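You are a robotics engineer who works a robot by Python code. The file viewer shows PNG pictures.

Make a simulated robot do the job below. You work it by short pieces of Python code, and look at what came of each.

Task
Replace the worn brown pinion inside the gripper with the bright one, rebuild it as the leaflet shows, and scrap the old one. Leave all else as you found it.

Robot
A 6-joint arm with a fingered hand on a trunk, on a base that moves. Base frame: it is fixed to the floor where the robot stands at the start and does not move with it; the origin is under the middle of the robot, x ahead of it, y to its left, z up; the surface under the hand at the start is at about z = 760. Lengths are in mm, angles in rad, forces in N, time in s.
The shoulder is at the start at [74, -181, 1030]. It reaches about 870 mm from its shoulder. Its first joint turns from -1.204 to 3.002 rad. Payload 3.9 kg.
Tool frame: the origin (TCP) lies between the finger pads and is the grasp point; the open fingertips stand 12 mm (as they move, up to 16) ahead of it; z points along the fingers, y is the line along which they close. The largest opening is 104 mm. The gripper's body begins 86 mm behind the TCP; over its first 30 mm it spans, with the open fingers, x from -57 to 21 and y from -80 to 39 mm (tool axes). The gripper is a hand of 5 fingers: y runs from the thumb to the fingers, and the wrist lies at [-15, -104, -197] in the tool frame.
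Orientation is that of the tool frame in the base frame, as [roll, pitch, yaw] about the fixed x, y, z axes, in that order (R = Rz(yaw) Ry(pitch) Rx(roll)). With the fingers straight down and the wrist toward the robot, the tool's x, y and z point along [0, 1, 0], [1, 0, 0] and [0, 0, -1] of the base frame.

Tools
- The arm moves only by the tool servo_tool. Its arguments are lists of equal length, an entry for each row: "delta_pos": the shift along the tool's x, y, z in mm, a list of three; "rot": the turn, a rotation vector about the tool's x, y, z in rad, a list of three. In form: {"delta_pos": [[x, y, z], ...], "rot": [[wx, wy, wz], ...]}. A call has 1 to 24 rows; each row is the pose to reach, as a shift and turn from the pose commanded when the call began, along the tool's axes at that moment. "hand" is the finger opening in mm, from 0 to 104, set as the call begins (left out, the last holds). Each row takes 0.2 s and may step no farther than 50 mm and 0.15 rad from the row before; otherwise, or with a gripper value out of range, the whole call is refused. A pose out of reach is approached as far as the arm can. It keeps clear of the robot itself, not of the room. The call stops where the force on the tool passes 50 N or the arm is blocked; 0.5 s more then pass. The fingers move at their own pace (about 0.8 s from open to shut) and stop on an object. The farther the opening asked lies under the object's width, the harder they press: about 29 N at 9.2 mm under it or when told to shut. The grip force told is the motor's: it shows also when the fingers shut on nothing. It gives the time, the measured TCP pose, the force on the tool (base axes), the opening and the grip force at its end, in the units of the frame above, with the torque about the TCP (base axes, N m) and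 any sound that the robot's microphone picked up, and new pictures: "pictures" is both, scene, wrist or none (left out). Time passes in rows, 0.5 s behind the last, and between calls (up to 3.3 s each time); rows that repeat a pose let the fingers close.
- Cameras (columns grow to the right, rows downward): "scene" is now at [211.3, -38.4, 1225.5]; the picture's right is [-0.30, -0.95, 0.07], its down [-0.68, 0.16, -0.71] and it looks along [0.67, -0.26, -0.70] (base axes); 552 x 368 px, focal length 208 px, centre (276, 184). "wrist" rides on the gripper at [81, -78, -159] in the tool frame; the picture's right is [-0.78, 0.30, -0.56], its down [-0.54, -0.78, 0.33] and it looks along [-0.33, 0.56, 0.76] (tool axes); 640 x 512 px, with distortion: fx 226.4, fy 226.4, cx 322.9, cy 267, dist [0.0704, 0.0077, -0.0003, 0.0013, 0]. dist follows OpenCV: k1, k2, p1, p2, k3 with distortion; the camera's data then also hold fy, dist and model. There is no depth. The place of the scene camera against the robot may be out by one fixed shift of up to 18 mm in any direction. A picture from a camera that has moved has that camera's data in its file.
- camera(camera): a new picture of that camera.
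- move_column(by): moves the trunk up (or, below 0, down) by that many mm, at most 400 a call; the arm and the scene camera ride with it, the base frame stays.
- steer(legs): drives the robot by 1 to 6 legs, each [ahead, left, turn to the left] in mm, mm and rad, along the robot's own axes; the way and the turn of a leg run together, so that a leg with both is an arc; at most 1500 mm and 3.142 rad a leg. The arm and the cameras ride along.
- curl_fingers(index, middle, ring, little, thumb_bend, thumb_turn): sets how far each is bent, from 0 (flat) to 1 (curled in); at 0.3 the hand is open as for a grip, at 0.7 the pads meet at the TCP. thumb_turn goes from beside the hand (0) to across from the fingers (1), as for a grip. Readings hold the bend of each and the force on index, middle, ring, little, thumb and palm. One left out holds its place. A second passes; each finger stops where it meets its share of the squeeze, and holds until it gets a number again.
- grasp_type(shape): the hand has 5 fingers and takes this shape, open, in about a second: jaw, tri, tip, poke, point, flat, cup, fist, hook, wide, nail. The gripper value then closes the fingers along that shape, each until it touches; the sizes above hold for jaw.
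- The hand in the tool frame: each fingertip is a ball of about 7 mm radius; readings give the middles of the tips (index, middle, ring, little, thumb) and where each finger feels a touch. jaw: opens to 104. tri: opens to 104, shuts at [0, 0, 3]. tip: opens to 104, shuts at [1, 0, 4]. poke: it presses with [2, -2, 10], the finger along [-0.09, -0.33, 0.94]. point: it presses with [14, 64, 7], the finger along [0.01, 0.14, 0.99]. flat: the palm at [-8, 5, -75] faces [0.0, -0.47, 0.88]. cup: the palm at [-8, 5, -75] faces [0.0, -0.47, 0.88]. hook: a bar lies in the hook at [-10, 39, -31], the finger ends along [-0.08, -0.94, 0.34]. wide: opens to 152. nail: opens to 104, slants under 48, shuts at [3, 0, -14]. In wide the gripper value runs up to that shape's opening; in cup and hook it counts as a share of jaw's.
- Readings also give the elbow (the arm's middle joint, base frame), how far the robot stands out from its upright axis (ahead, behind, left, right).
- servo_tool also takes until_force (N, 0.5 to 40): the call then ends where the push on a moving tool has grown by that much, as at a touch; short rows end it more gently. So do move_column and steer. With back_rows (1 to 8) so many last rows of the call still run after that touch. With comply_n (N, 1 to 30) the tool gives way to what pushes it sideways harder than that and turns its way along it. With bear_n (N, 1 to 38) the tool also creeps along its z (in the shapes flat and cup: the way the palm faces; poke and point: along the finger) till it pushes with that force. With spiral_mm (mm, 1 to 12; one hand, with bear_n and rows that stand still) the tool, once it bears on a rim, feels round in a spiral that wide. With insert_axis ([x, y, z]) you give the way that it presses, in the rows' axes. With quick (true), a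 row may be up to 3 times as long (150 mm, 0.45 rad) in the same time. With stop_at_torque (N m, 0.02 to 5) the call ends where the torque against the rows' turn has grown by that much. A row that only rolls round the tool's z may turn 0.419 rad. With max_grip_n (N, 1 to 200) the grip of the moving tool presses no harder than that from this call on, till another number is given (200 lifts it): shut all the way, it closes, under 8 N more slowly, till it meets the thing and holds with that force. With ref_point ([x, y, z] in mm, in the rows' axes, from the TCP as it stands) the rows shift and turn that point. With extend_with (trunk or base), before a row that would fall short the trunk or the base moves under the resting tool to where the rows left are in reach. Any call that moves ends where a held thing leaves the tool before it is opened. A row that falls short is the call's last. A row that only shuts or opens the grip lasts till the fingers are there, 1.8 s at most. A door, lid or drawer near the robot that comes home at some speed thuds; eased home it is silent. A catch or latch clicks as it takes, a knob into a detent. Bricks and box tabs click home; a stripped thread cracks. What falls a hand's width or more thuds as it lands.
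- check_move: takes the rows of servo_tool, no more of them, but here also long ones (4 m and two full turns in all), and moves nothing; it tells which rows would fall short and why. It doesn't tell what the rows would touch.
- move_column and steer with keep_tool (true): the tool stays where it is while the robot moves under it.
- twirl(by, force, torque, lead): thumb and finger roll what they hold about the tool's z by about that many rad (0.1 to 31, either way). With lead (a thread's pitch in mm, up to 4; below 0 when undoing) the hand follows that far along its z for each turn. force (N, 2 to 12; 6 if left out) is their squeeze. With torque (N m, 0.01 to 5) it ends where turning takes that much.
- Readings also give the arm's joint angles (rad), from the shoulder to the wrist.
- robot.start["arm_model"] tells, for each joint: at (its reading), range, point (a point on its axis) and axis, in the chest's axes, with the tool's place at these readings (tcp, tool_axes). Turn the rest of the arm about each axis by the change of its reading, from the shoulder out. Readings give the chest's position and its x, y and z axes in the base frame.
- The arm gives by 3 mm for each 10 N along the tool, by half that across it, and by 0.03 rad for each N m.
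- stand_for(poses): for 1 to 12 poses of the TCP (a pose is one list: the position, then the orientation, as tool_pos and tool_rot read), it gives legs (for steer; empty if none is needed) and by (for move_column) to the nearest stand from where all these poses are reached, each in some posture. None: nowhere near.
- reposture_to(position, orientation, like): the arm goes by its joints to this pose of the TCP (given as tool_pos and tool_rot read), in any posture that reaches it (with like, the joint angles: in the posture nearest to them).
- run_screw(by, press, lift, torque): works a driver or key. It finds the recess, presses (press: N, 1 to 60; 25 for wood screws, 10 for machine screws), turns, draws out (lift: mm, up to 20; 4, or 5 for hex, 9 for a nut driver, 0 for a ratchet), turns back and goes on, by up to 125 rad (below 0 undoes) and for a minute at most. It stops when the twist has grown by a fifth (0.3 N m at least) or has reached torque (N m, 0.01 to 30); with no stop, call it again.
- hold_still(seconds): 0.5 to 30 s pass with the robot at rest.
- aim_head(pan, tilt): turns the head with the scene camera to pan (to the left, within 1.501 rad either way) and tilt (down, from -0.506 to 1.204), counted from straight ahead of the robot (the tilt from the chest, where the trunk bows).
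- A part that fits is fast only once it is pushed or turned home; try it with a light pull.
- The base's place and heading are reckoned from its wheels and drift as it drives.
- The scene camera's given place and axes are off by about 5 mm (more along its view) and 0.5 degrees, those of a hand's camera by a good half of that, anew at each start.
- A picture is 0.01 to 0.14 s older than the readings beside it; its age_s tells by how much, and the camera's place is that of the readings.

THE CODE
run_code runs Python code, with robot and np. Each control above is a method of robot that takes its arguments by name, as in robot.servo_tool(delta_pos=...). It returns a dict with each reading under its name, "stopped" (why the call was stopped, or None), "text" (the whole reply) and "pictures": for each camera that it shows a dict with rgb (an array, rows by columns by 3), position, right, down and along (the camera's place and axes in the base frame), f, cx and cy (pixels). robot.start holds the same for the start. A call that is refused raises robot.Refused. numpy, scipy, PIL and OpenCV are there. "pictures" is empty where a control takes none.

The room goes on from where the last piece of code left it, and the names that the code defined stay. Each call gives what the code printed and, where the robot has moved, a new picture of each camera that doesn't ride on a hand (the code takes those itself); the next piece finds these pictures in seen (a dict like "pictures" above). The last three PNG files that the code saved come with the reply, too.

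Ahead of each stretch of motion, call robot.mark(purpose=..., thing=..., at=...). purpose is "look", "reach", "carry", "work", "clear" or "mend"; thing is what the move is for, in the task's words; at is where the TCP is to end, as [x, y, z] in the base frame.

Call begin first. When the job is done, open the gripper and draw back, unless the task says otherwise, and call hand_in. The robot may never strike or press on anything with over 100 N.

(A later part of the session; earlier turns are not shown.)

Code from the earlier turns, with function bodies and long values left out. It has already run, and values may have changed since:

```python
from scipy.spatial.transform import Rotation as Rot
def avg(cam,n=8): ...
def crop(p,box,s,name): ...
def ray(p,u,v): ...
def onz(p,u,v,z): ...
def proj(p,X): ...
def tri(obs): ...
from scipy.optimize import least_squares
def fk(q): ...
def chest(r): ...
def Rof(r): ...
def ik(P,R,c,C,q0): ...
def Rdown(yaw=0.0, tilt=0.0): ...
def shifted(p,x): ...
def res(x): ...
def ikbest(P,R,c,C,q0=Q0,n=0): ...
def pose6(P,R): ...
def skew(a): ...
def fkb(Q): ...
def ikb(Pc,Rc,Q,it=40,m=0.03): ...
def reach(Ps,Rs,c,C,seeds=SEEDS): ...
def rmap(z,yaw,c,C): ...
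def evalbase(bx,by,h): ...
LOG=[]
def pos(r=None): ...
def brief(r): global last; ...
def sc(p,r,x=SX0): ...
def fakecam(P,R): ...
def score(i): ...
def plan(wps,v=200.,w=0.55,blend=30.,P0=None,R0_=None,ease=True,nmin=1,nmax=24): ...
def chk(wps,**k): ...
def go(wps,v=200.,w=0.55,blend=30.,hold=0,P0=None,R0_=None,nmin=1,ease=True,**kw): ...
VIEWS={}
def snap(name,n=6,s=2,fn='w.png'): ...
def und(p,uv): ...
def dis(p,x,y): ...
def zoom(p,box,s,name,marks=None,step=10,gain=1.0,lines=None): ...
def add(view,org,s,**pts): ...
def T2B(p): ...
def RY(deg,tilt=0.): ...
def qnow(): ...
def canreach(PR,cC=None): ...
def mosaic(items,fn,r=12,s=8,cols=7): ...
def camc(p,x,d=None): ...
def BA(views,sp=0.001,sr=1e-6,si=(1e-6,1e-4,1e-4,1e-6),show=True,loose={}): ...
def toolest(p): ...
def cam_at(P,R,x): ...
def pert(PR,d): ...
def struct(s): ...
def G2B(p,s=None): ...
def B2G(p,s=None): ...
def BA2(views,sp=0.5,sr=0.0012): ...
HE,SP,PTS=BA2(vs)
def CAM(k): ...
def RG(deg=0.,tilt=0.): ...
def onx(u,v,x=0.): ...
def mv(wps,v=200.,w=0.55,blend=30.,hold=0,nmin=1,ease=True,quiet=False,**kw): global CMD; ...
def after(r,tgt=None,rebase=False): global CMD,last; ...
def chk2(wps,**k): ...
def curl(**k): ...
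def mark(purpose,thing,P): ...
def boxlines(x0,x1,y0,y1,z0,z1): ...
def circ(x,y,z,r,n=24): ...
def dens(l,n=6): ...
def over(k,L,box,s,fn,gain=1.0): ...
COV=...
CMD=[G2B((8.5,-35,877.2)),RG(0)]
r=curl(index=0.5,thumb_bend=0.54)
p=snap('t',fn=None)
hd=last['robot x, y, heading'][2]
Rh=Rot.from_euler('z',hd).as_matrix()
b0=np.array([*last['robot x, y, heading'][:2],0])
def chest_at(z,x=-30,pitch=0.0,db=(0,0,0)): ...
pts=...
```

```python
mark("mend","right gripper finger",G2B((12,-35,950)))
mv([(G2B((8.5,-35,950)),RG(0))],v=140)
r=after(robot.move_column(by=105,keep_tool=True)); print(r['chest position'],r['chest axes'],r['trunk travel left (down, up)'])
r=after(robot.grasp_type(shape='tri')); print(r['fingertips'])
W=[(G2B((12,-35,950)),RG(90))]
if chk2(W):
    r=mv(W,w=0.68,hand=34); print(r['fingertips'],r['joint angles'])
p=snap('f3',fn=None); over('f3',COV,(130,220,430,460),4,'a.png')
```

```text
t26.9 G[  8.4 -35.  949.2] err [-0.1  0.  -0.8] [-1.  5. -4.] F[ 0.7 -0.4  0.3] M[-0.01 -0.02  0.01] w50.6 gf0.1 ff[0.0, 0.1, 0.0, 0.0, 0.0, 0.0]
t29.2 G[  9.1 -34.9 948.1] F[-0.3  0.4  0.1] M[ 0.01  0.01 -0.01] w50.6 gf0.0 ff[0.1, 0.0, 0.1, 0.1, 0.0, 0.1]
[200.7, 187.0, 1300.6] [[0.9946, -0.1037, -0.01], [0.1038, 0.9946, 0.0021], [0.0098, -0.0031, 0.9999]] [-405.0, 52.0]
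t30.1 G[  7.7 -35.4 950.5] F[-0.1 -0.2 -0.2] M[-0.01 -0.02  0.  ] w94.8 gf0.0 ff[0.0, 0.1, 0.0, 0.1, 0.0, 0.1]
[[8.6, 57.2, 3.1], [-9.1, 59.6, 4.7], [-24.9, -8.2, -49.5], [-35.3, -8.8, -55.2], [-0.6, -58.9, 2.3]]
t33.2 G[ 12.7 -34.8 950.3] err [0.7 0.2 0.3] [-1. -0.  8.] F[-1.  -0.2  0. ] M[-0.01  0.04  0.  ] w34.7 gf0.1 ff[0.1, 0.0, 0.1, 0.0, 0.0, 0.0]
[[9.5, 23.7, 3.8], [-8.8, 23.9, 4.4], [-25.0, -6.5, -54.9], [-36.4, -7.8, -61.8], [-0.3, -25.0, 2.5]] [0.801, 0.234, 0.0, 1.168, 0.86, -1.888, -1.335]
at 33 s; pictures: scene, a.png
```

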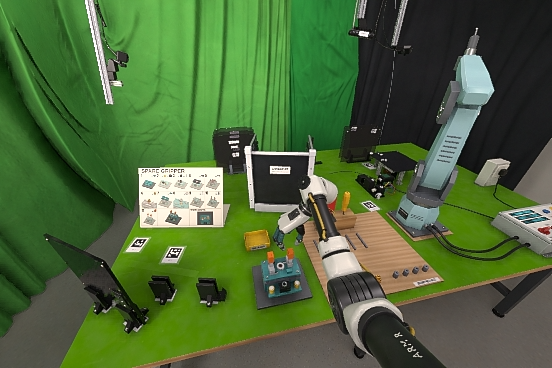

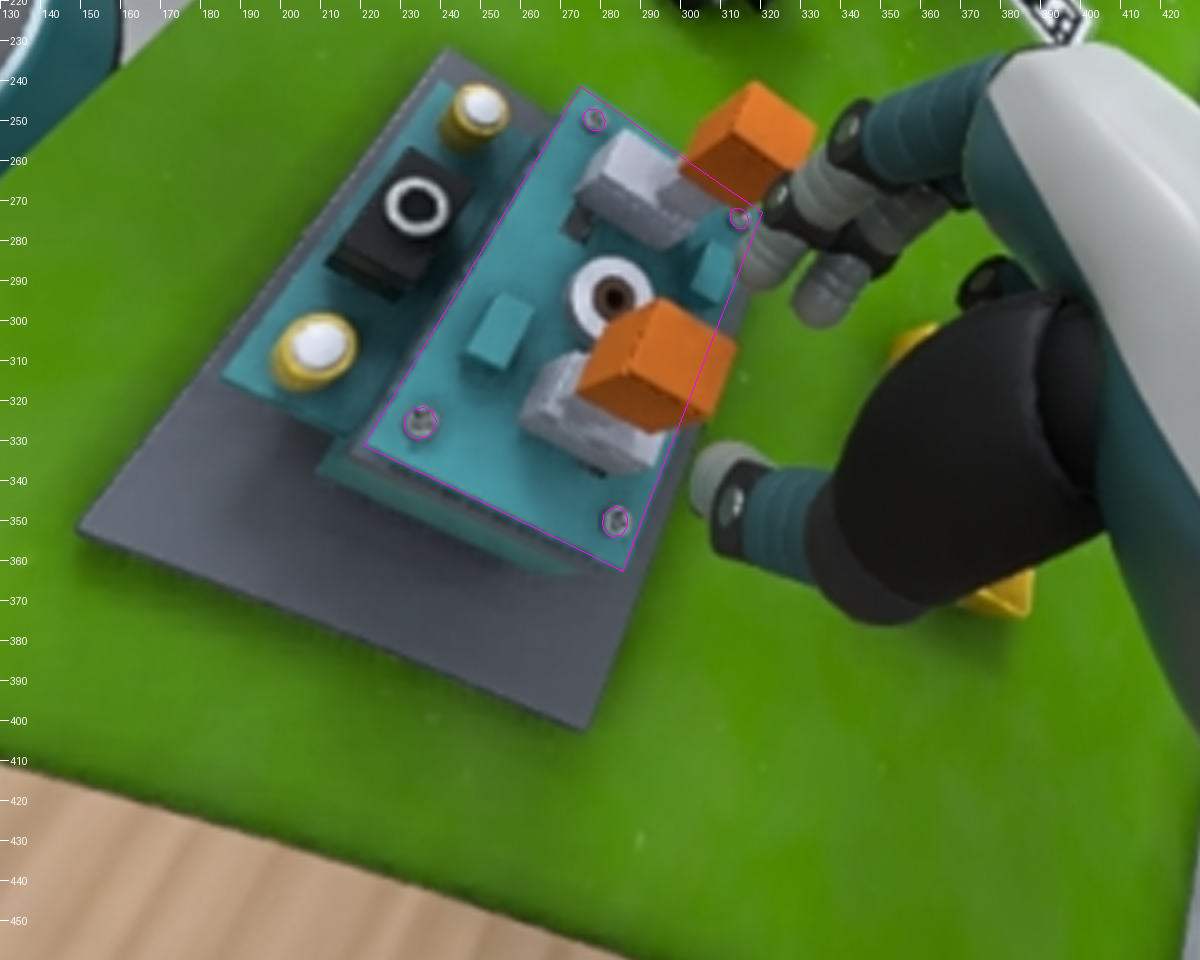

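```python
def grip(w,n=1,**k):
    r=robot.servo_tool(delta_pos=[[0,0,0]]*n,rot=[[0,0,0]]*n,hand=w,**k); LOG.append(r['text']); after(r,CMD); print('   tips',r['fingertips'][0],r['fingertips'][1],r['fingertips'][4]); return r
mark("reach","right gripper finger",G2B((11,-34.6,876)))
r=mv([(G2B((11,-34.6,876)),RG(90))],v=80)
snap('fR_open',fn=None)
if abs(r['force'][2])<3:
    grip(0)
p=snap('fR_grip',fn=None); zoom(p,(220,230,400,400),6,'a.png'); zoom(VIEWS['fR_open'],(220,230,400,400),6,'b.png')
```

```text
t34.9 G[ 13.1 -35.8 874.6] err [ 2.1 -1.2 -1.4] [-2. -8.  5.] F[-0.1 -0.8  1.1] M[0.02 0.02 0.02] w34.7 gf0.1 ff[0.0, 0.1, 0.1, 0.0, 0.0, 0.1]
t36.5 G[ 12.8 -35.6 874.3] err [ 1.8 -1.  -1.7] [-4. -6.  4.] F[-0.4  1.4  0.6] M[0.03 0.02 0.05] w13.9 gf29.2 ff[14.1, 12.7, 0.0, 0.0, 25.3, 0.0]
   extra: {'mean force': [0.07, 0.45, -0.04], 'touch': [[9.7, 7.8, 3.8], [-13.1, 8.0, 4.2], None, None, [-0.2, -10.1, 2.1]]}
   tips [8.4, 11.7, 3.4] [-12.8, 11.5, 3.9] [0.1, -15.1, 2.4]
at 36 s; pictures: scene, a.png, b.png
```

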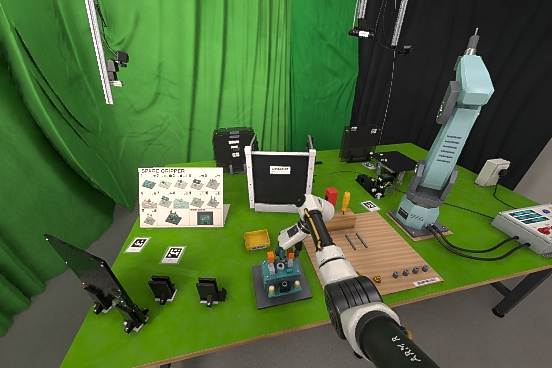

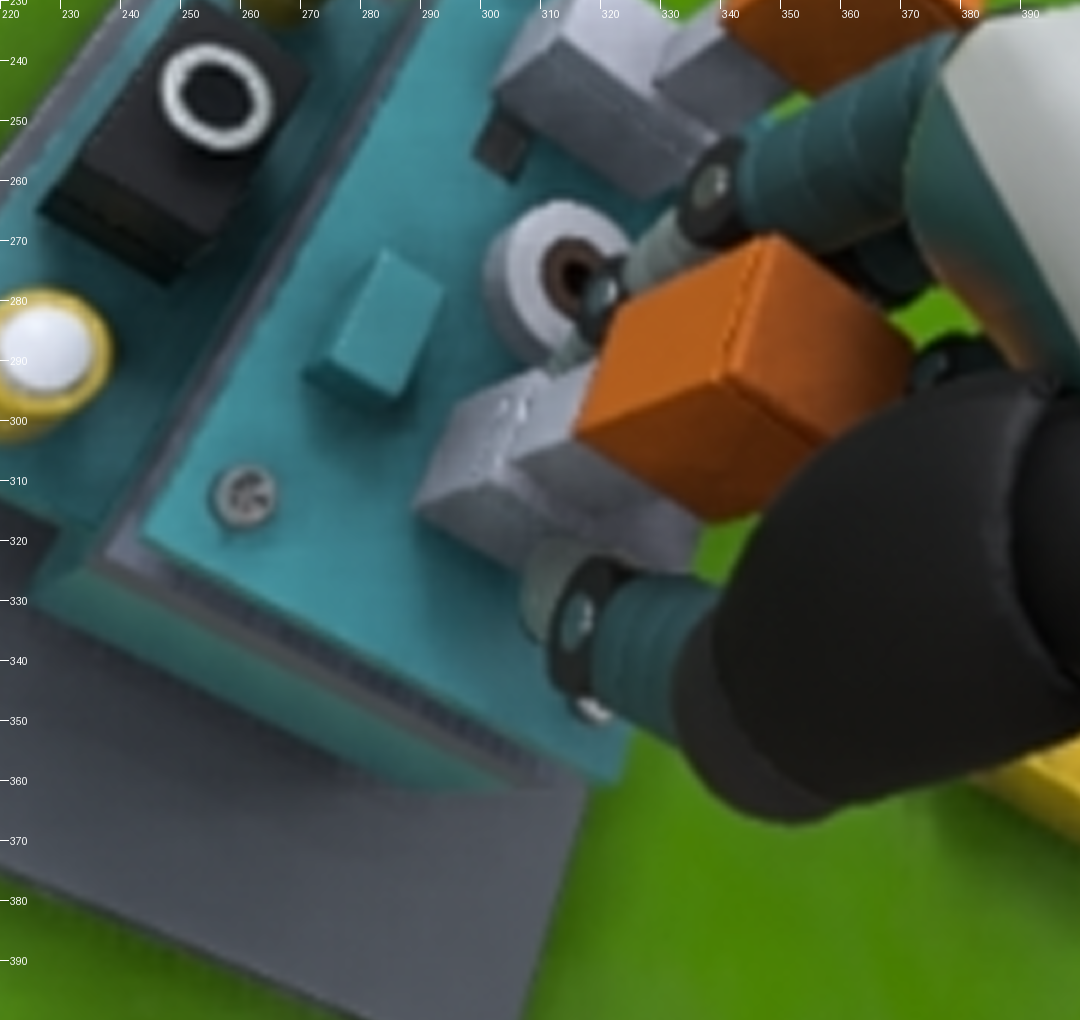

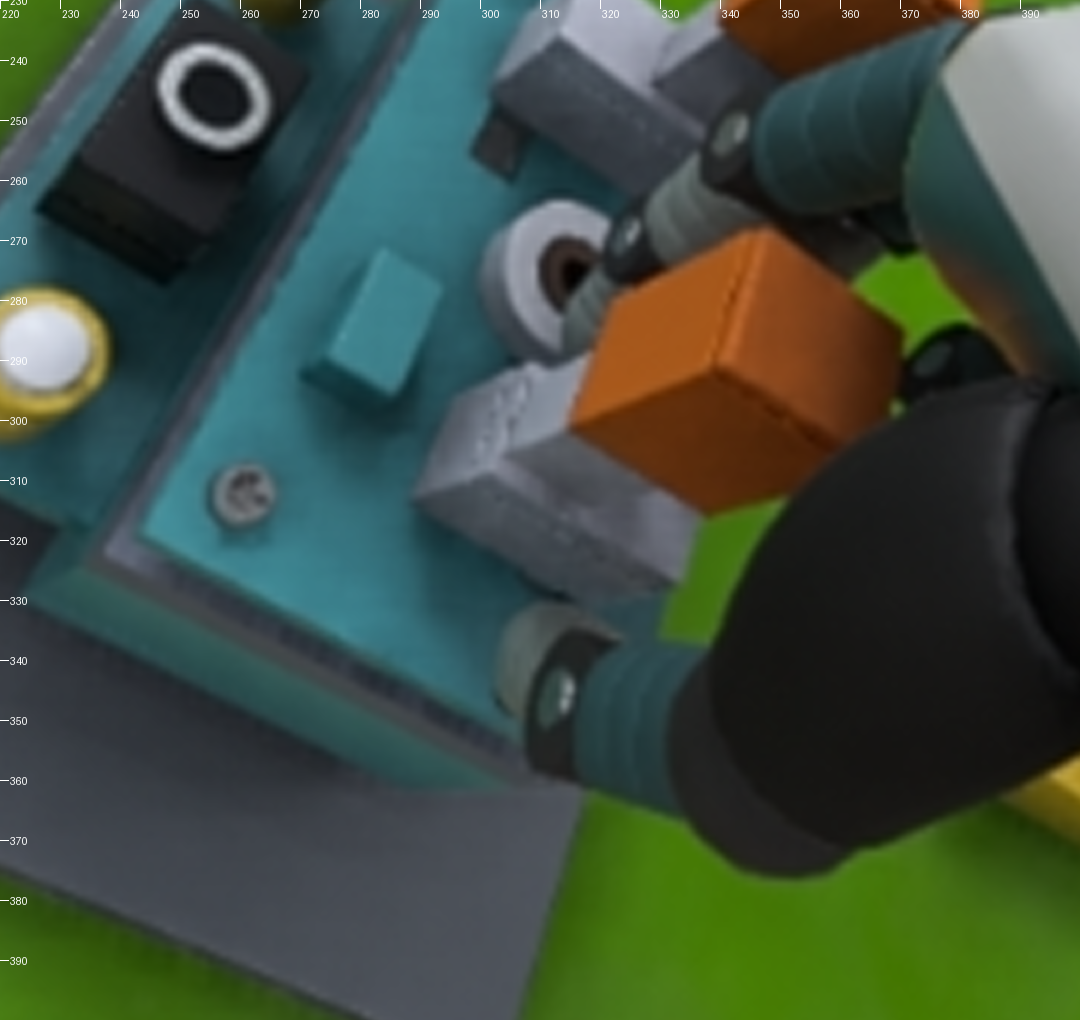

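```python
def pnp(k,pairs,prior=(0.7,0.002)):
    """pairs: list of (G point, (u,v)); refines the tool pose of a view"""
    TE=toolest(VIEWS[k]); X=G2B([a for a,_ in pairs]); U=np.array([b for _,b in pairs],float)
    f=lambda d: np.r_[(proj(cam_at(*pert(TE,d),HE),X)-U).ravel()/0.3,d[:3]/prior[0],d[3:]/prior[1]]
    s=least_squares(f,np.zeros(6),x_scale=[1,1,1,.002,.002,.002]); VIEWS[k]['best']=pert(TE,s.x)
    print(k,'d',s.x[:3].round(2),(s.x[3:]*1e3).round(1),'res',np.abs(s.fun[:-6]*0.3).max().round(2),'G',B2G(VIEWS[k]['best'][0]).round(2)); return VIEWS[k]['best']
LS=struct(SP)
def px(org,s,x,y): return (org[0]+x/s,org[1]+y/s)
o=(220,230)
for k,d in(('fR_open',(-2,-1)),('fR_grip',(0,0))):
    pnp(k,[(LS['scNR'],px(o,6,246+d[0],496+d[1])),(LS['covNR'],px(o,6,139+d[0],538+d[1])),(LS['lens'],px(o,6,217+d[0],97+d[1])),(LS['tabN_NL'],px(o,6,386+d[0],248+d[1])),(LS['tabN_FL'],px(o,6,444+d[0],287+d[1])),(LS['hub'],px(o,6,573+d[0],272+d[1]))])
def ong(k,u,v,z): return B2G(onz(CAM(k),u,v,z))
print(ong('fR_open',*px(o,6,493,470),877.6),ong('fR_grip',*px(o,6,495,481),877.6))
def fingerlines(side,dx=0,dy=0):
    if side=='R': return boxlines(-9.3+dx,25.4+dx,-43.6+dy,-26.4+dy,854,877.6)+boxlines(-11.3+dx,11.3+dx,-44.3+dy,-25.7+dy,899,931.1)
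    return boxlines(-25.4+dx,9.3+dx,26.4+dy,43.6+dy,854,877.6)+boxlines(-11.3+dx,11.3+dx,25.7+dy,44.3+dy,899,931.1)
over('fR_open',fingerlines('R')+fingerlines('L'),(270,230,390,350),9,'a.png',1.2); over('fR_grip',fingerlines('R')+fingerlines('L'),(270,230,390,350),9,'b.png',1.2)
P,R=VIEWS['fR_grip']['best']; print(B2G(P+np.array(last['fingertips'])@R.T).round(1))
```

```text
fR_open d [-0.34  0.32  0.11] [ 0.2  0.3 -1.9] res 0.96 G [ 12.73 -35.49 875.24]
fR_grip d [-0.32  0.19  0.18] [ 0.2  0.3 -1.6] res 0.97 G [ 12.48 -35.4  874.97]
[ -7.5646018  -43.45387917 877.6       ] [ -7.04619169 -44.6704957  877.6       ]
[[  4.1 -23.7 871.5]
 [ 25.3 -23.9 871.1]
 [ 36.5 -42.3 933.1]
 [ 48.4 -43.  938.8]
 [ 12.4 -50.5 872.6]]
at 36 s; pictures: a.png, b.png
```

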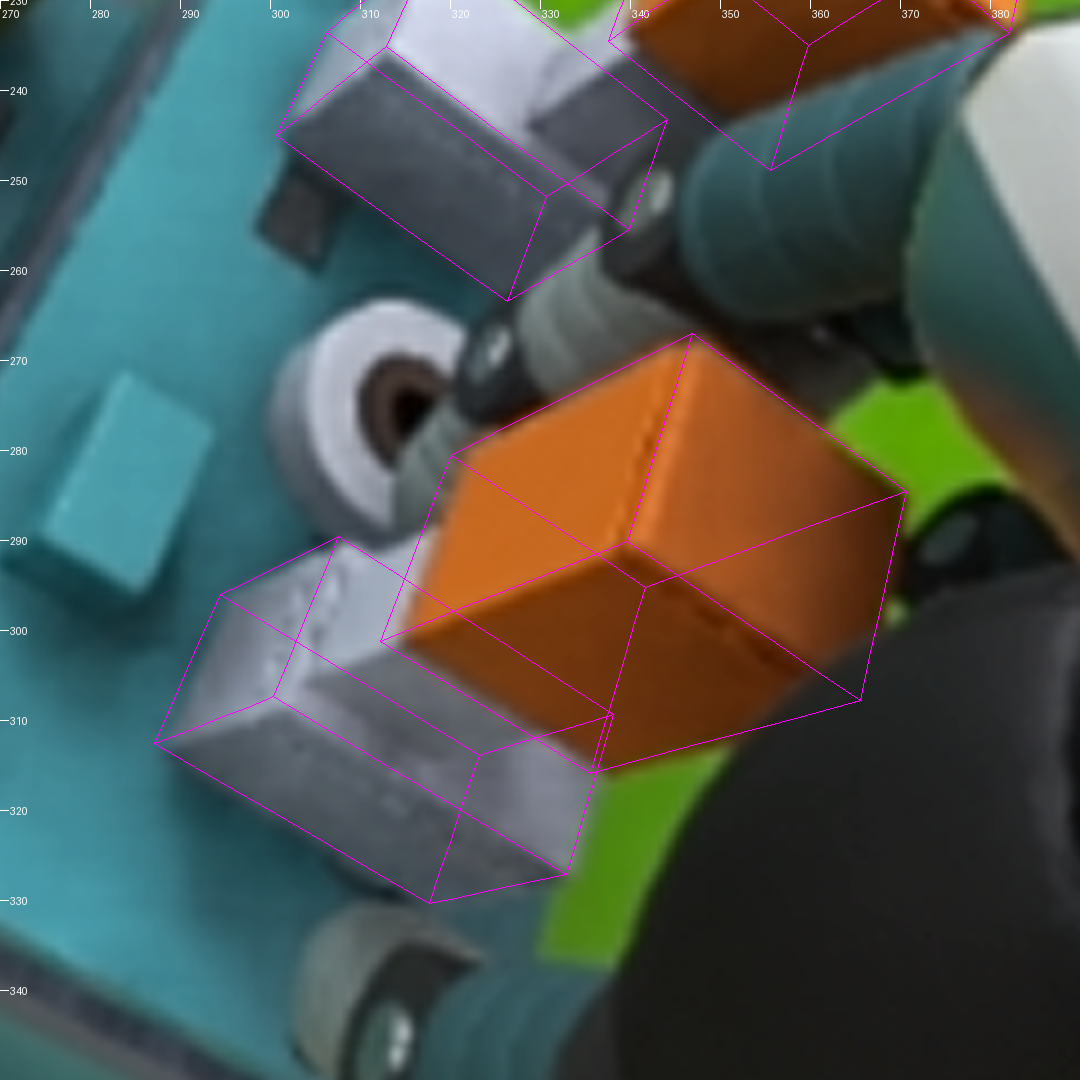

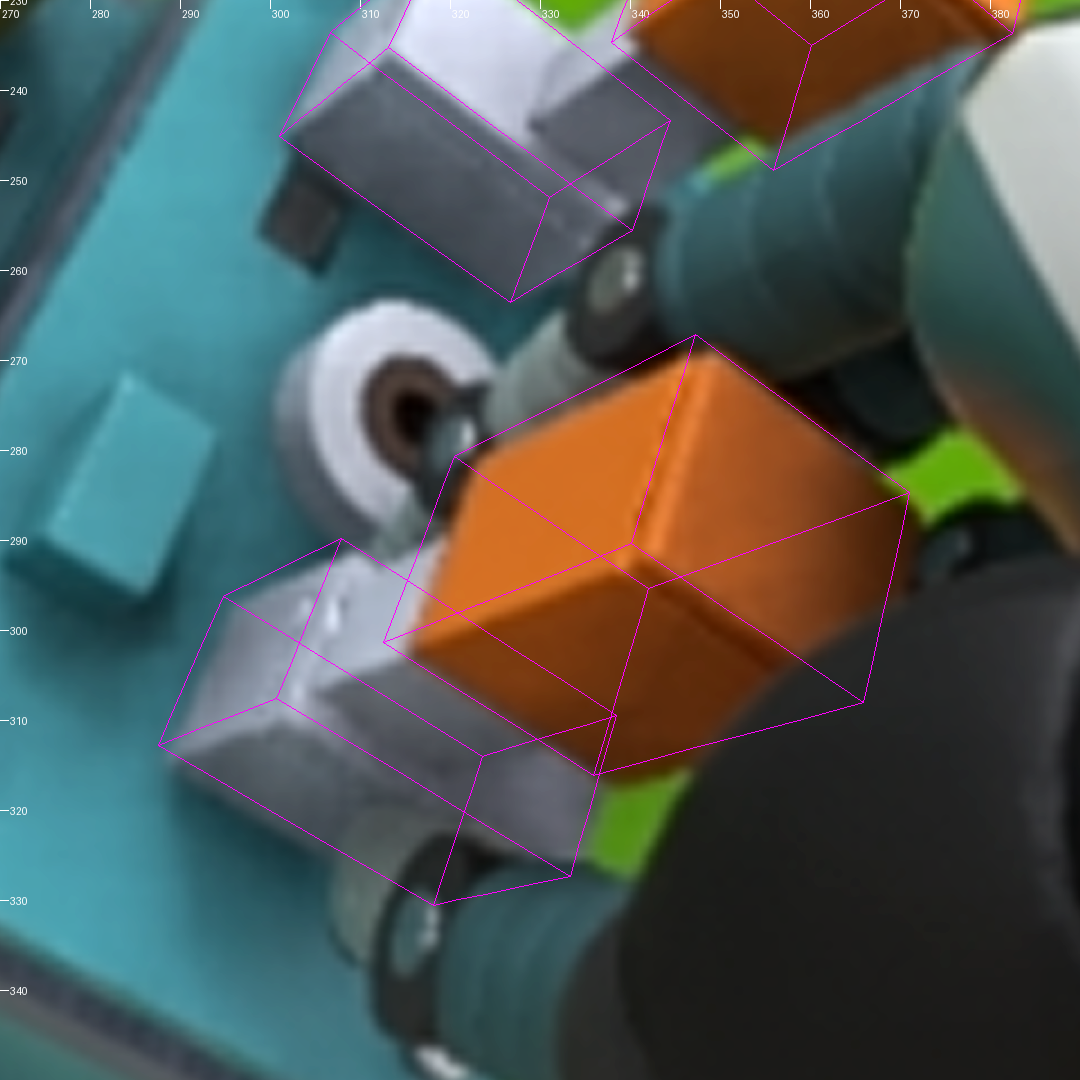

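```python
mark("mend","right gripper finger",G2B((6,-32.8,876)))
grip(24)
mv([(G2B((6,-32.8,876)),RG(90))],v=30)
grip(0)
p=snap('fR_grip',fn=None); over('fR_grip',fingerlines('R')+fingerlines('L')+COV,(230,230,390,370),7,'b.png',1.2)
REC={'fR':dict(cmd=list(CMD),est=toolest(p),tips=last['fingertips'])}
```

```text
t37.8 G[ 13.  -36.  874.7] err [ 2.  -1.4 -1.3] [-4. -6.  4.] F[-0.7  0.7  0.3] M[0.02 0.   0.01] w24.3 gf0.0 ff[0.0, 0.0, 0.0, 0.0, 0.0, 0.0]
   extra: {'mean force': [1.11, -0.48, -0.25]}
   tips [8.1, 18.7, 4.6] [-9.7, 19.4, 4.0] [-1.6, -19.8, 3.4]
t38.4 G[  8.6 -32.3 875.9] err [ 2.6  0.5 -0.1] [-5. -6.  4.] F[ 0.3 -0.5  0.6] M[0.   0.   0.02] w22.4 gf0.1 ff[0.0, 0.0, 0.0, 0.1, 0.1, 0.0]
t39.3 G[  8.3 -32.2 875.4] err [ 2.3  0.6 -0.6] [-4. -6.  4.] F[ 0.  -1.2 -0.1] M[ 0.02  0.   -0.01] w12.3 gf28.7 ff[12.4, 10.3, 0.0, 0.1, 23.4, 0.0]
   extra: {'mean force': [-0.09, -0.3, 0.13], 'touch': [[8.6, 7.9, 4.4], [-9.1, 7.4, 3.0], None, None, [-0.4, -9.9, 3.2]]}
   tips [8.2, 12.2, 3.9] [-7.4, 13.0, 2.4] [0.2, -13.9, 2.9]
at 39 s; pictures: scene, b.png
```

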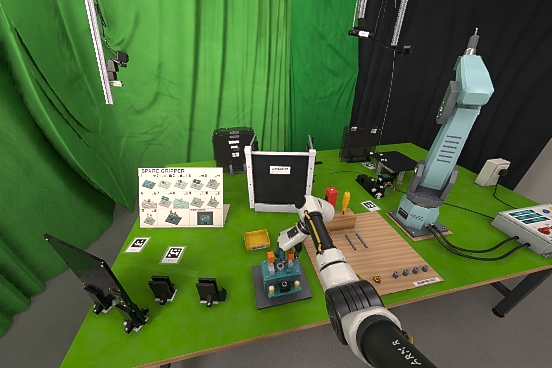

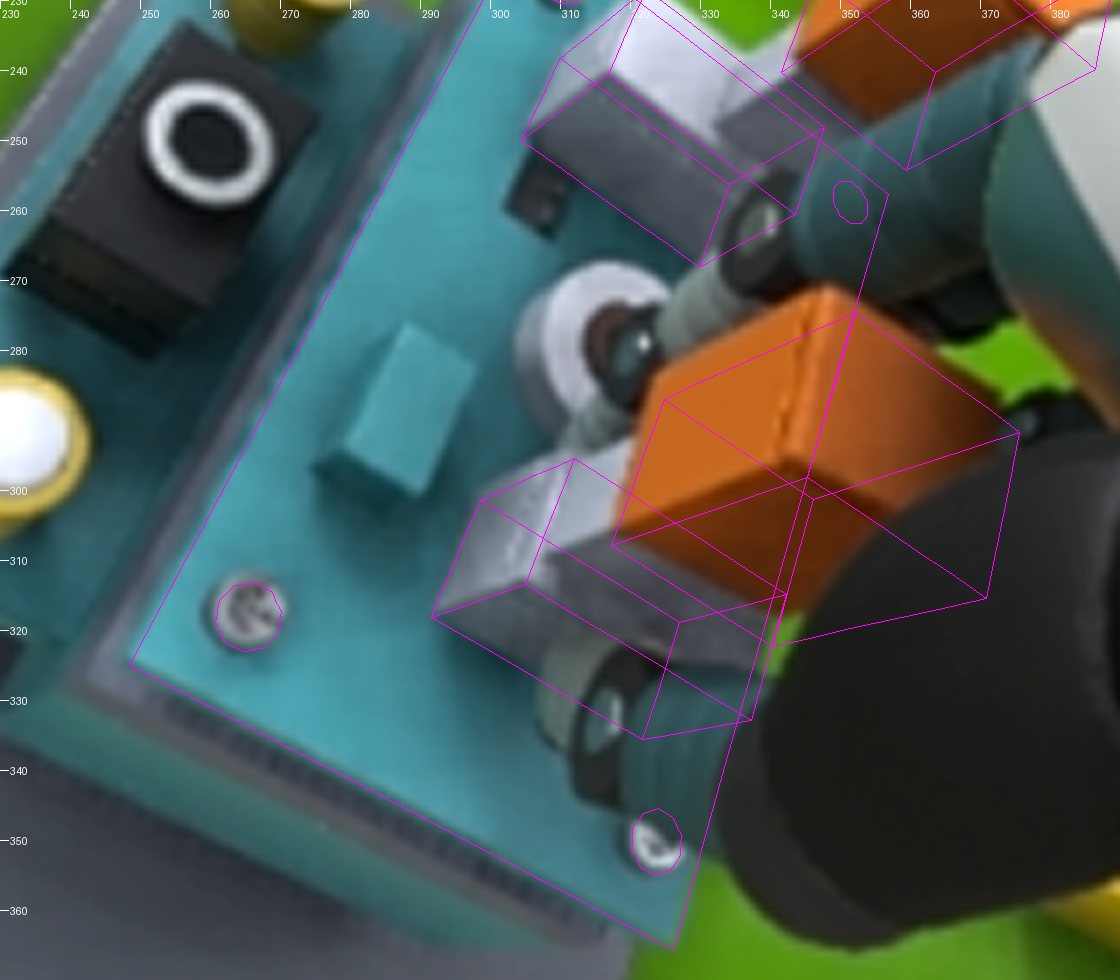

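```python
mark("work","right gripper finger",G2B((6,-33,904)))
r=mv([(G2B((6,-33,904)),RG(90))],v=20,until_force=30); print(r['text'][-400:] if r['stopped'] else r['fingertips'])
p=snap('fR_up',fn=None); over('fR_up',fingerlines('L')+COV,(210,230,390,380),6,'b.png',1.2)
```

```text
t41.5 G[  8.5 -33.1 903.3] err [ 2.5 -0.1 -0.7] [-4. -6.  4.] F[ 0.6  0.  -0.4] M[-0.    0.01  0.  ] w10.8 gf28.7 ff[15.4, 12.1, 0.0, 0.0, 27.4, 0.0]
   extra: {'touch': [[4.6, 8.8, 3.7], [-9.1, 8.3, 3.3], None, None, [-0.8, -8.8, 3.1]], 'heard': 'pop'}
[[5.1, 13.0, 3.6], [-9.8, 11.7, 3.4], [-25.4, -3.8, -65.4], [-36.7, -6.2, -70.4], [0.2, -13.9, 2.9]]
at 41 s; pictures: scene, b.png
```

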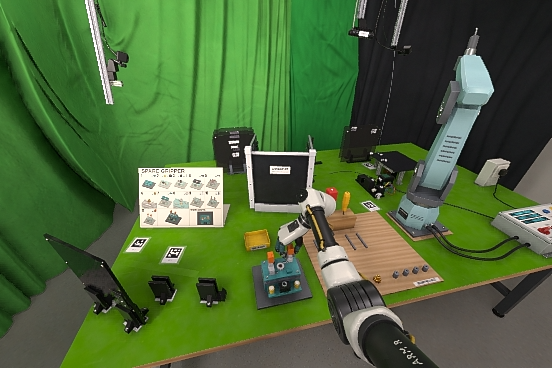

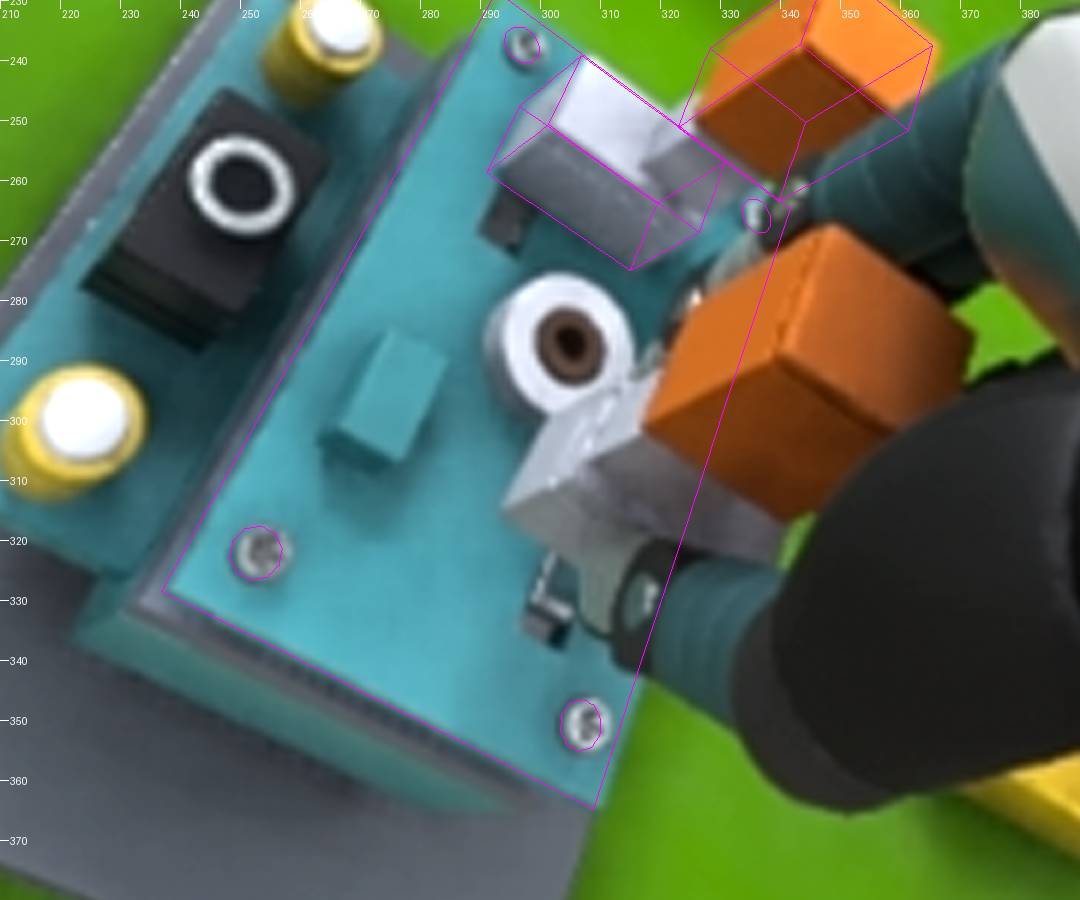

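```python
for y in (20,30,45,60):
    pts={'a':(0,-290,786),'b':(0,-195,786),'c':(-20,-290,786),'d':(30,-290,786),'e':(125,-220,775)}
    Q,e=canreach([(G2B(p),RG(y)) for p in pts.values()]); print(y,dict(zip(pts,e.round().tolist())),Q[0].round(2))
for k,pp in (('W1',[(461,497),(526,428),(523,543),(577,470),(623,615),(658,541),(671,651),(701,575)]),('W2',[(425,556),(479,497),(475,587),(521,527),(555,642),(591,579),(595,668),(626,605)]),('g1',[(462,772),(517,688),(506,806),(554,719)])):
    print(k,[ong(k,u/2-.25,v/2-.25,772).round().tolist() for u,v in pp])
for (a,b,c_) in [((461,497),(425,556),(462,772)),((526,428),(479,497),(517,688)),((523,543),(475,587),(506,806))]:
    X,e=tri([(CAM(k),u/2-.25,v/2-.25) for k,(u,v) in zip(('W1','W2','g1'),(a,b,c_))]); print(B2G(X).round(1),e)
```

```text
20 {'a': 0.0, 'b': 0.0, 'c': 0.0, 'd': 1.0, 'e': 54.0} [ 0.52  0.57  0.85  0.94 -0.95 -0.79]
30 {'a': 0.0, 'b': 0.0, 'c': 0.0, 'd': 22.0, 'e': 67.0} [ 0.66  0.58  0.63  1.04 -1.03 -1.11]
45 {'a': 28.0, 'b': 0.0, 'c': 5.0, 'd': 60.0, 'e': 95.0} [ 0.88  0.56  0.3   1.05 -1.17 -1.52]
60 {'a': 65.0, 'b': 0.0, 'c': 48.0, 'd': 92.0, 'e': 113.0} [ 0.93  0.54  0.24  1.   -1.36 -1.76]
W1 [[74.0, -200.0, 772.0], [165.0, -201.0, 772.0], [74.0, -257.0, 772.0], [165.0, -257.0, 772.0], [75.0, -360.0, 772.0], [161.0, -359.0, 772.0], [75.0, -416.0, 772.0], [163.0, -417.0, 772.0]]
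W2 [[74.0, -201.0, 772.0], [163.0, -202.0, 772.0], [76.0, -257.0, 772.0], [164.0, -258.0, 772.0], [75.0, -361.0, 772.0], [164.0, -361.0, 772.0], [76.0, -417.0, 772.0], [164.0, -417.0, 772.0]]
g1 [[75.0, -202.0, 772.0], [163.0, -202.0, 772.0], [75.0, -257.0, 772.0], [165.0, -258.0, 772.0]]
[  74.  -200.7  773.9] [0.68, 0.32, 0.79]
[ 162.5 -201.5  773.7] [0.8, 0.82, 0.42]
[  75.5 -257.1  771.2] [1.1, 0.84, 0.44]
at 41 s; pictures: none, as the robot has not moved
```

```python
spotR=(-10,-288); yawS=25
mark("carry","right gripper finger",G2B((*spotR,788)))
W=[(G2B((6,-60,915)),RG(88)),(G2B((0,-170,900)),RG(55)),(G2B((*spotR,840)),RG(yawS)),(G2B((*spotR,797)),RG(yawS))]
if chk2(W):
    r=mv(W,v=170)
    p=snap('t',fn='a.png')
    r=mv([(G2B((*spotR,782)),RG(yawS))],v=15,until_force=3); print(r['fingertips'])
    p=snap('fR_set',fn=None); zoom(p,(220,230,400,400),6,'b.png')
```

```text
t44.7 G[  -7.4 -288.   797.6] err [2.6 0.  0.6] [-2. -4.  2.] F[ 0.5 -0.5 -0.2] M[-0.01 -0.01 -0.01] w9.6 gf29.2 ff[13.4, 14.0, 0.0, 0.0, 27.2, 0.1]
   extra: {'touch': [[10.7, 7.0, 3.5], [-8.2, 8.6, 3.0], None, None, [-1.3, -10.5, 3.4]]}
t46.4 G[  -7.  -289.1  788.4] err [ 3.  -1.1  6.4] [-2. -4.  2.] F[-0.7  0.8  0.8] M[-0.01 -0.05 -0.01] w9.9 gf29.0 ff[19.5, 9.7, 0.0, 0.1, 29.4, 0.0]  STOPPED: stopped in row 6: the force on the tool changed by as much as was asked; the commanded pose now lies on the row's line, as far along as the tool got
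   extra: {'touch': [[7.4, 10.7, 3.9], [-8.6, 5.9, 3.2], None, None, [3.2, -8.5, 2.9]], 'stopped in row 6': "the force on the tool changed by as much as was asked; the commanded pose now lies on the row's line, as far along as the tool got"}
[[6.0, 14.1, 4.5], [-10.7, 10.1, 2.4], [-25.4, -3.8, -65.4], [-36.7, -6.2, -70.4], [4.2, -12.7, 3.5]]
at 46 s; pictures: scene, a.png, b.png
```

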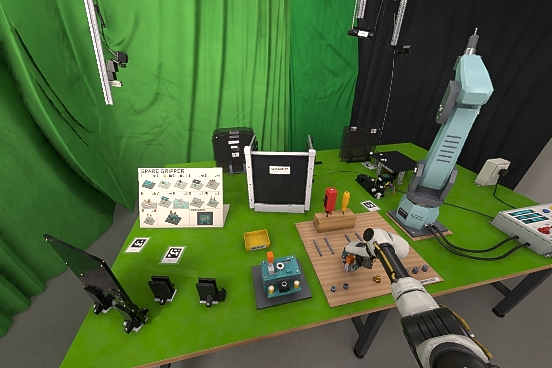

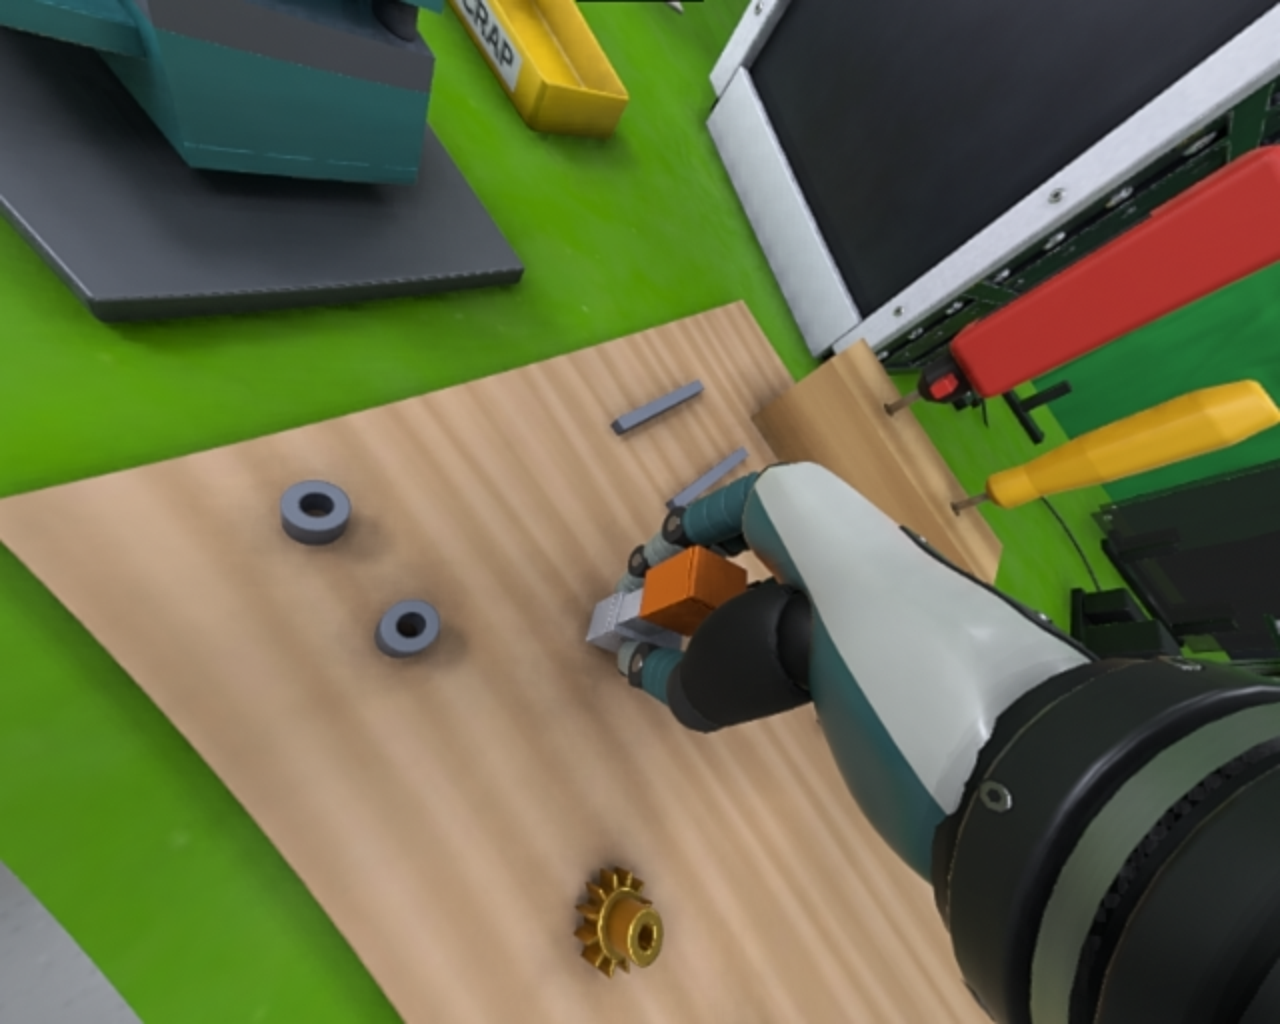

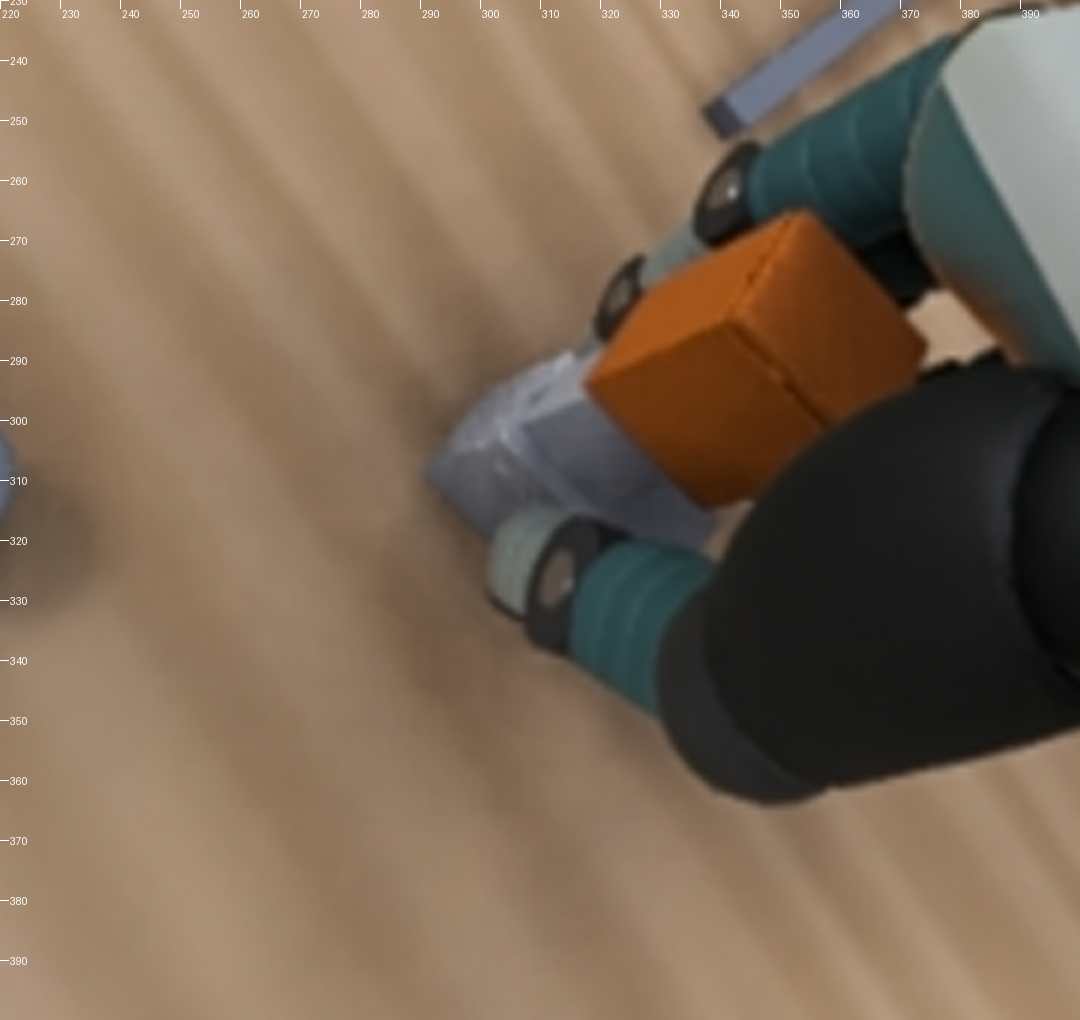

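```python
CMD=[G2B((*spotR,788.4)),RG(yawS)]
r=grip(0,n=2,max_grip_n=8)
p=snap('fR_set',fn=None); zoom(p,(220,230,400,400),6,'b.png',gain=1.3)
```

```text
t47.3 G[  -7.9 -289.   788.9] err [ 2.1 -1.   0.5] [-3. -4.  3.] F[-0.4  0.3  1.7] M[ 0.    0.   -0.01] w12.1 gf8.9 ff[3.6, 6.1, 0.0, 0.1, 10.3, 0.0]
   extra: {'mean force': [-0.45, 0.02, 0.97], 'touch': [[9.2, 7.4, 4.2], [-9.9, 7.6, 3.6], None, None, [-1.5, -9.5, 3.3]]}
   tips [9.1, 12.3, 3.6] [-9.2, 14.2, 3.5] [-2.5, -14.6, 2.7]
at 47 s; pictures: scene, b.png
```

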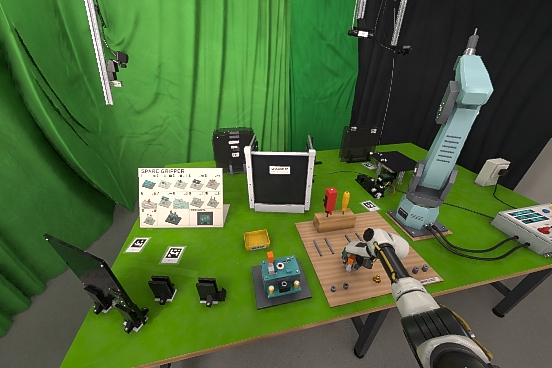

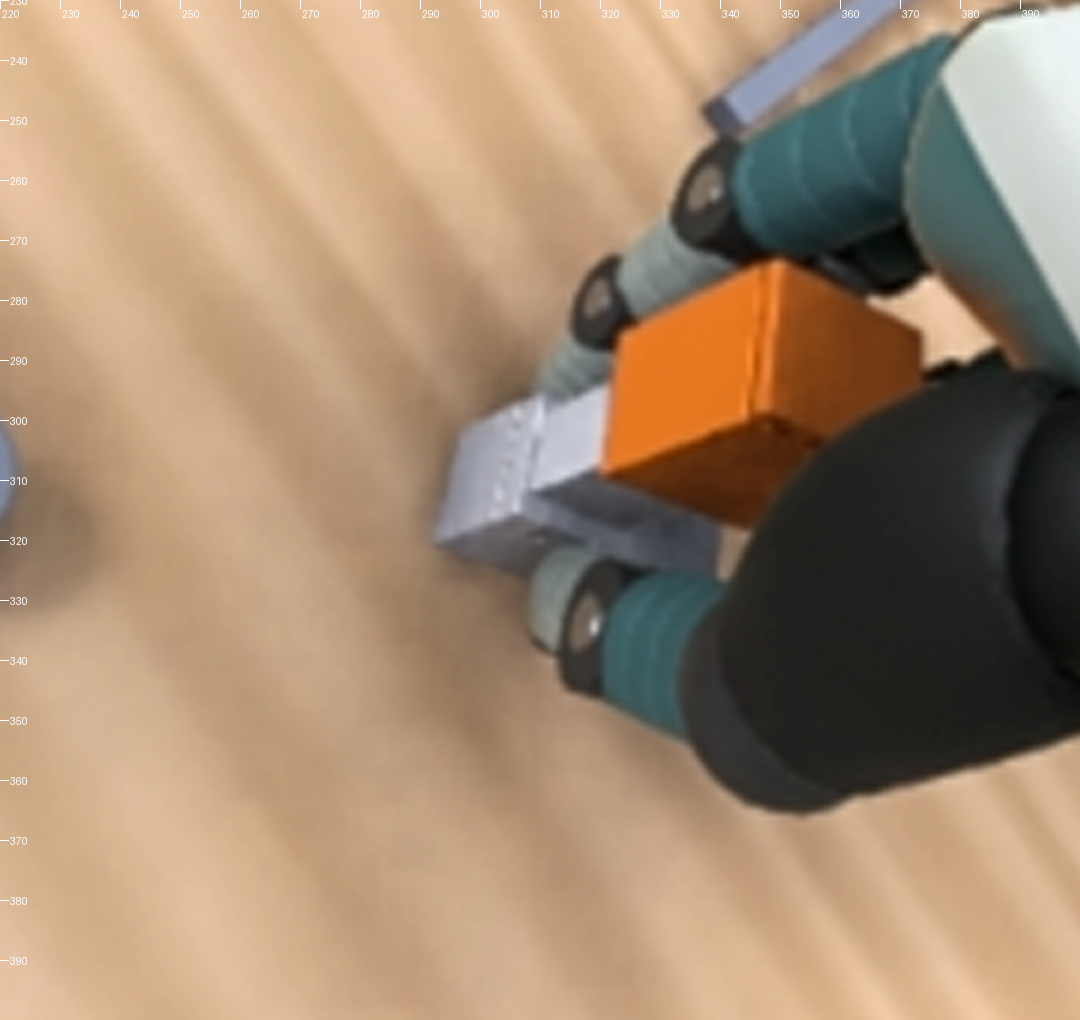

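```python
mark("clear","right gripper finger",G2B((*spotR,870)))
grip(36)
p=snap('fR_rel',fn=None); zoom(p,(220,230,400,400),6,'a.png',gain=1.3)
REC['fR']['set']=dict(cmd=list(CMD),est=toolest(p))
```

```text
t48.6 G[  -7.6 -288.8  788.4] err [ 2.4 -0.8  0. ] [-2. -4.  2.] F[-0.5 -0.6  0.1] M[-0.01  0.02  0.01] w37.3 gf0.1 ff[0.0, 0.1, 0.1, 0.1, 0.0, 0.0]
   extra: {'mean force': [0.01, -0.16, 0.24]}
   tips [9.5, 24.9, 5.3] [-8.4, 24.8, 4.4] [0.1, -26.3, 2.7]
at 49 s; pictures: scene, a.png
```

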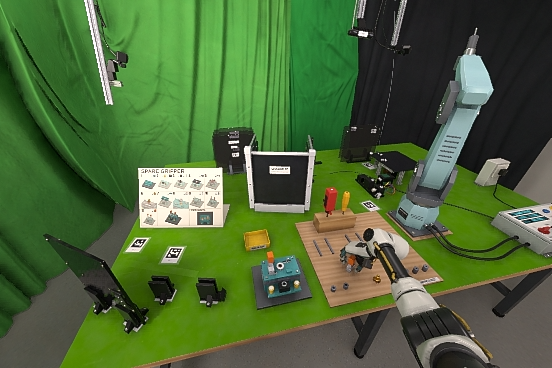

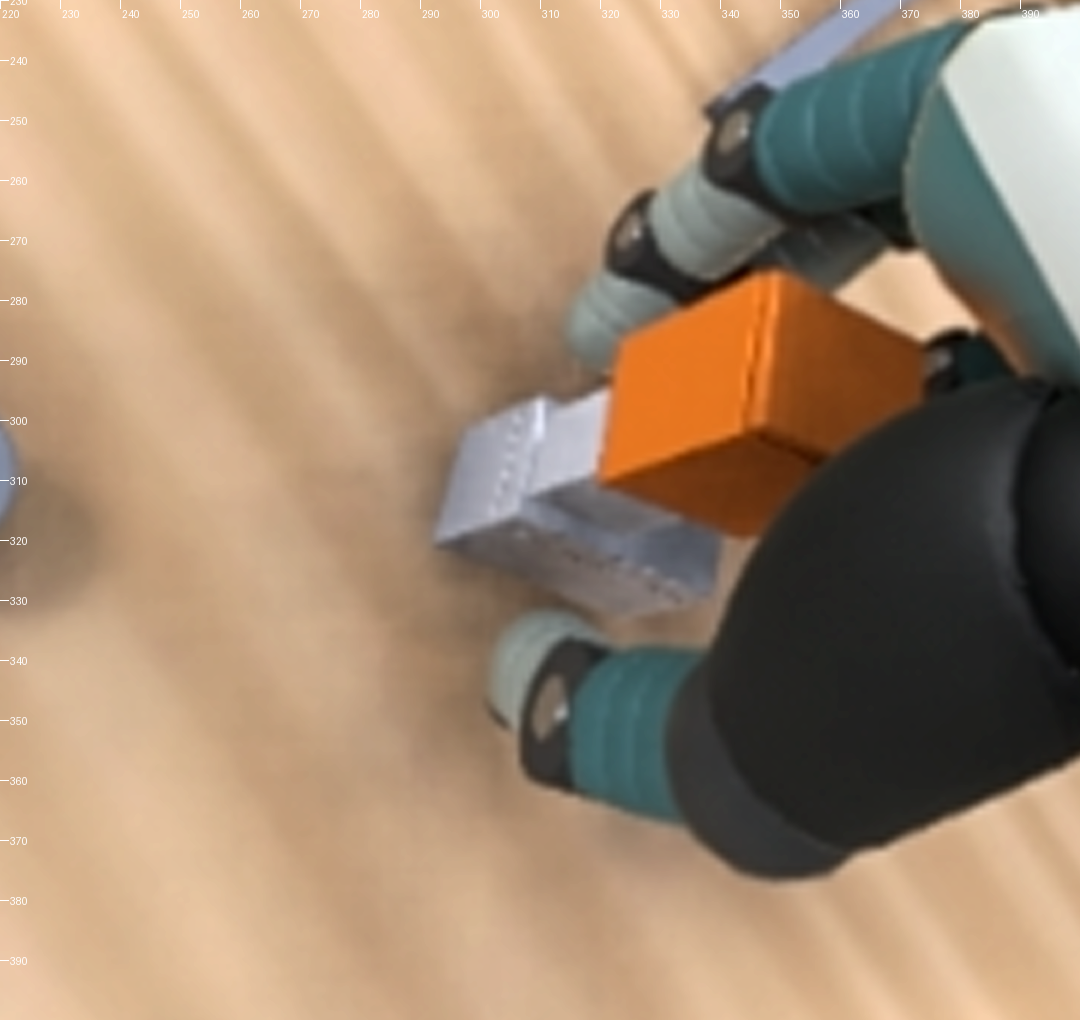

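```python
mark("reach","left gripper finger",G2B((-6.3,36,950)))
W=[(G2B((*spotR,885)),RG(yawS)),(G2B((-6,-120,950)),RG(60)),(G2B((-6.3,36,952)),RG(90))]
if chk2(W):
    r=mv(W,v=200,blend=15)
p=snap('fL_pre',fn=None); over('fL_pre',fingerlines('L')+COV,(170,250,370,440),6,'a.png',1.2)
```

```text
t51.9 G[ -5.8  36.3 950.2] err [ 0.5  0.3 -1.8] [-4. -2.  8.] F[ 0.1 -0.1  0.4] M[-0.    0.01  0.03] w37.3 gf0.1 ff[0.1, 0.0, 0.0, 0.0, 0.0, 0.1]
at 52 s; pictures: scene, a.png
```

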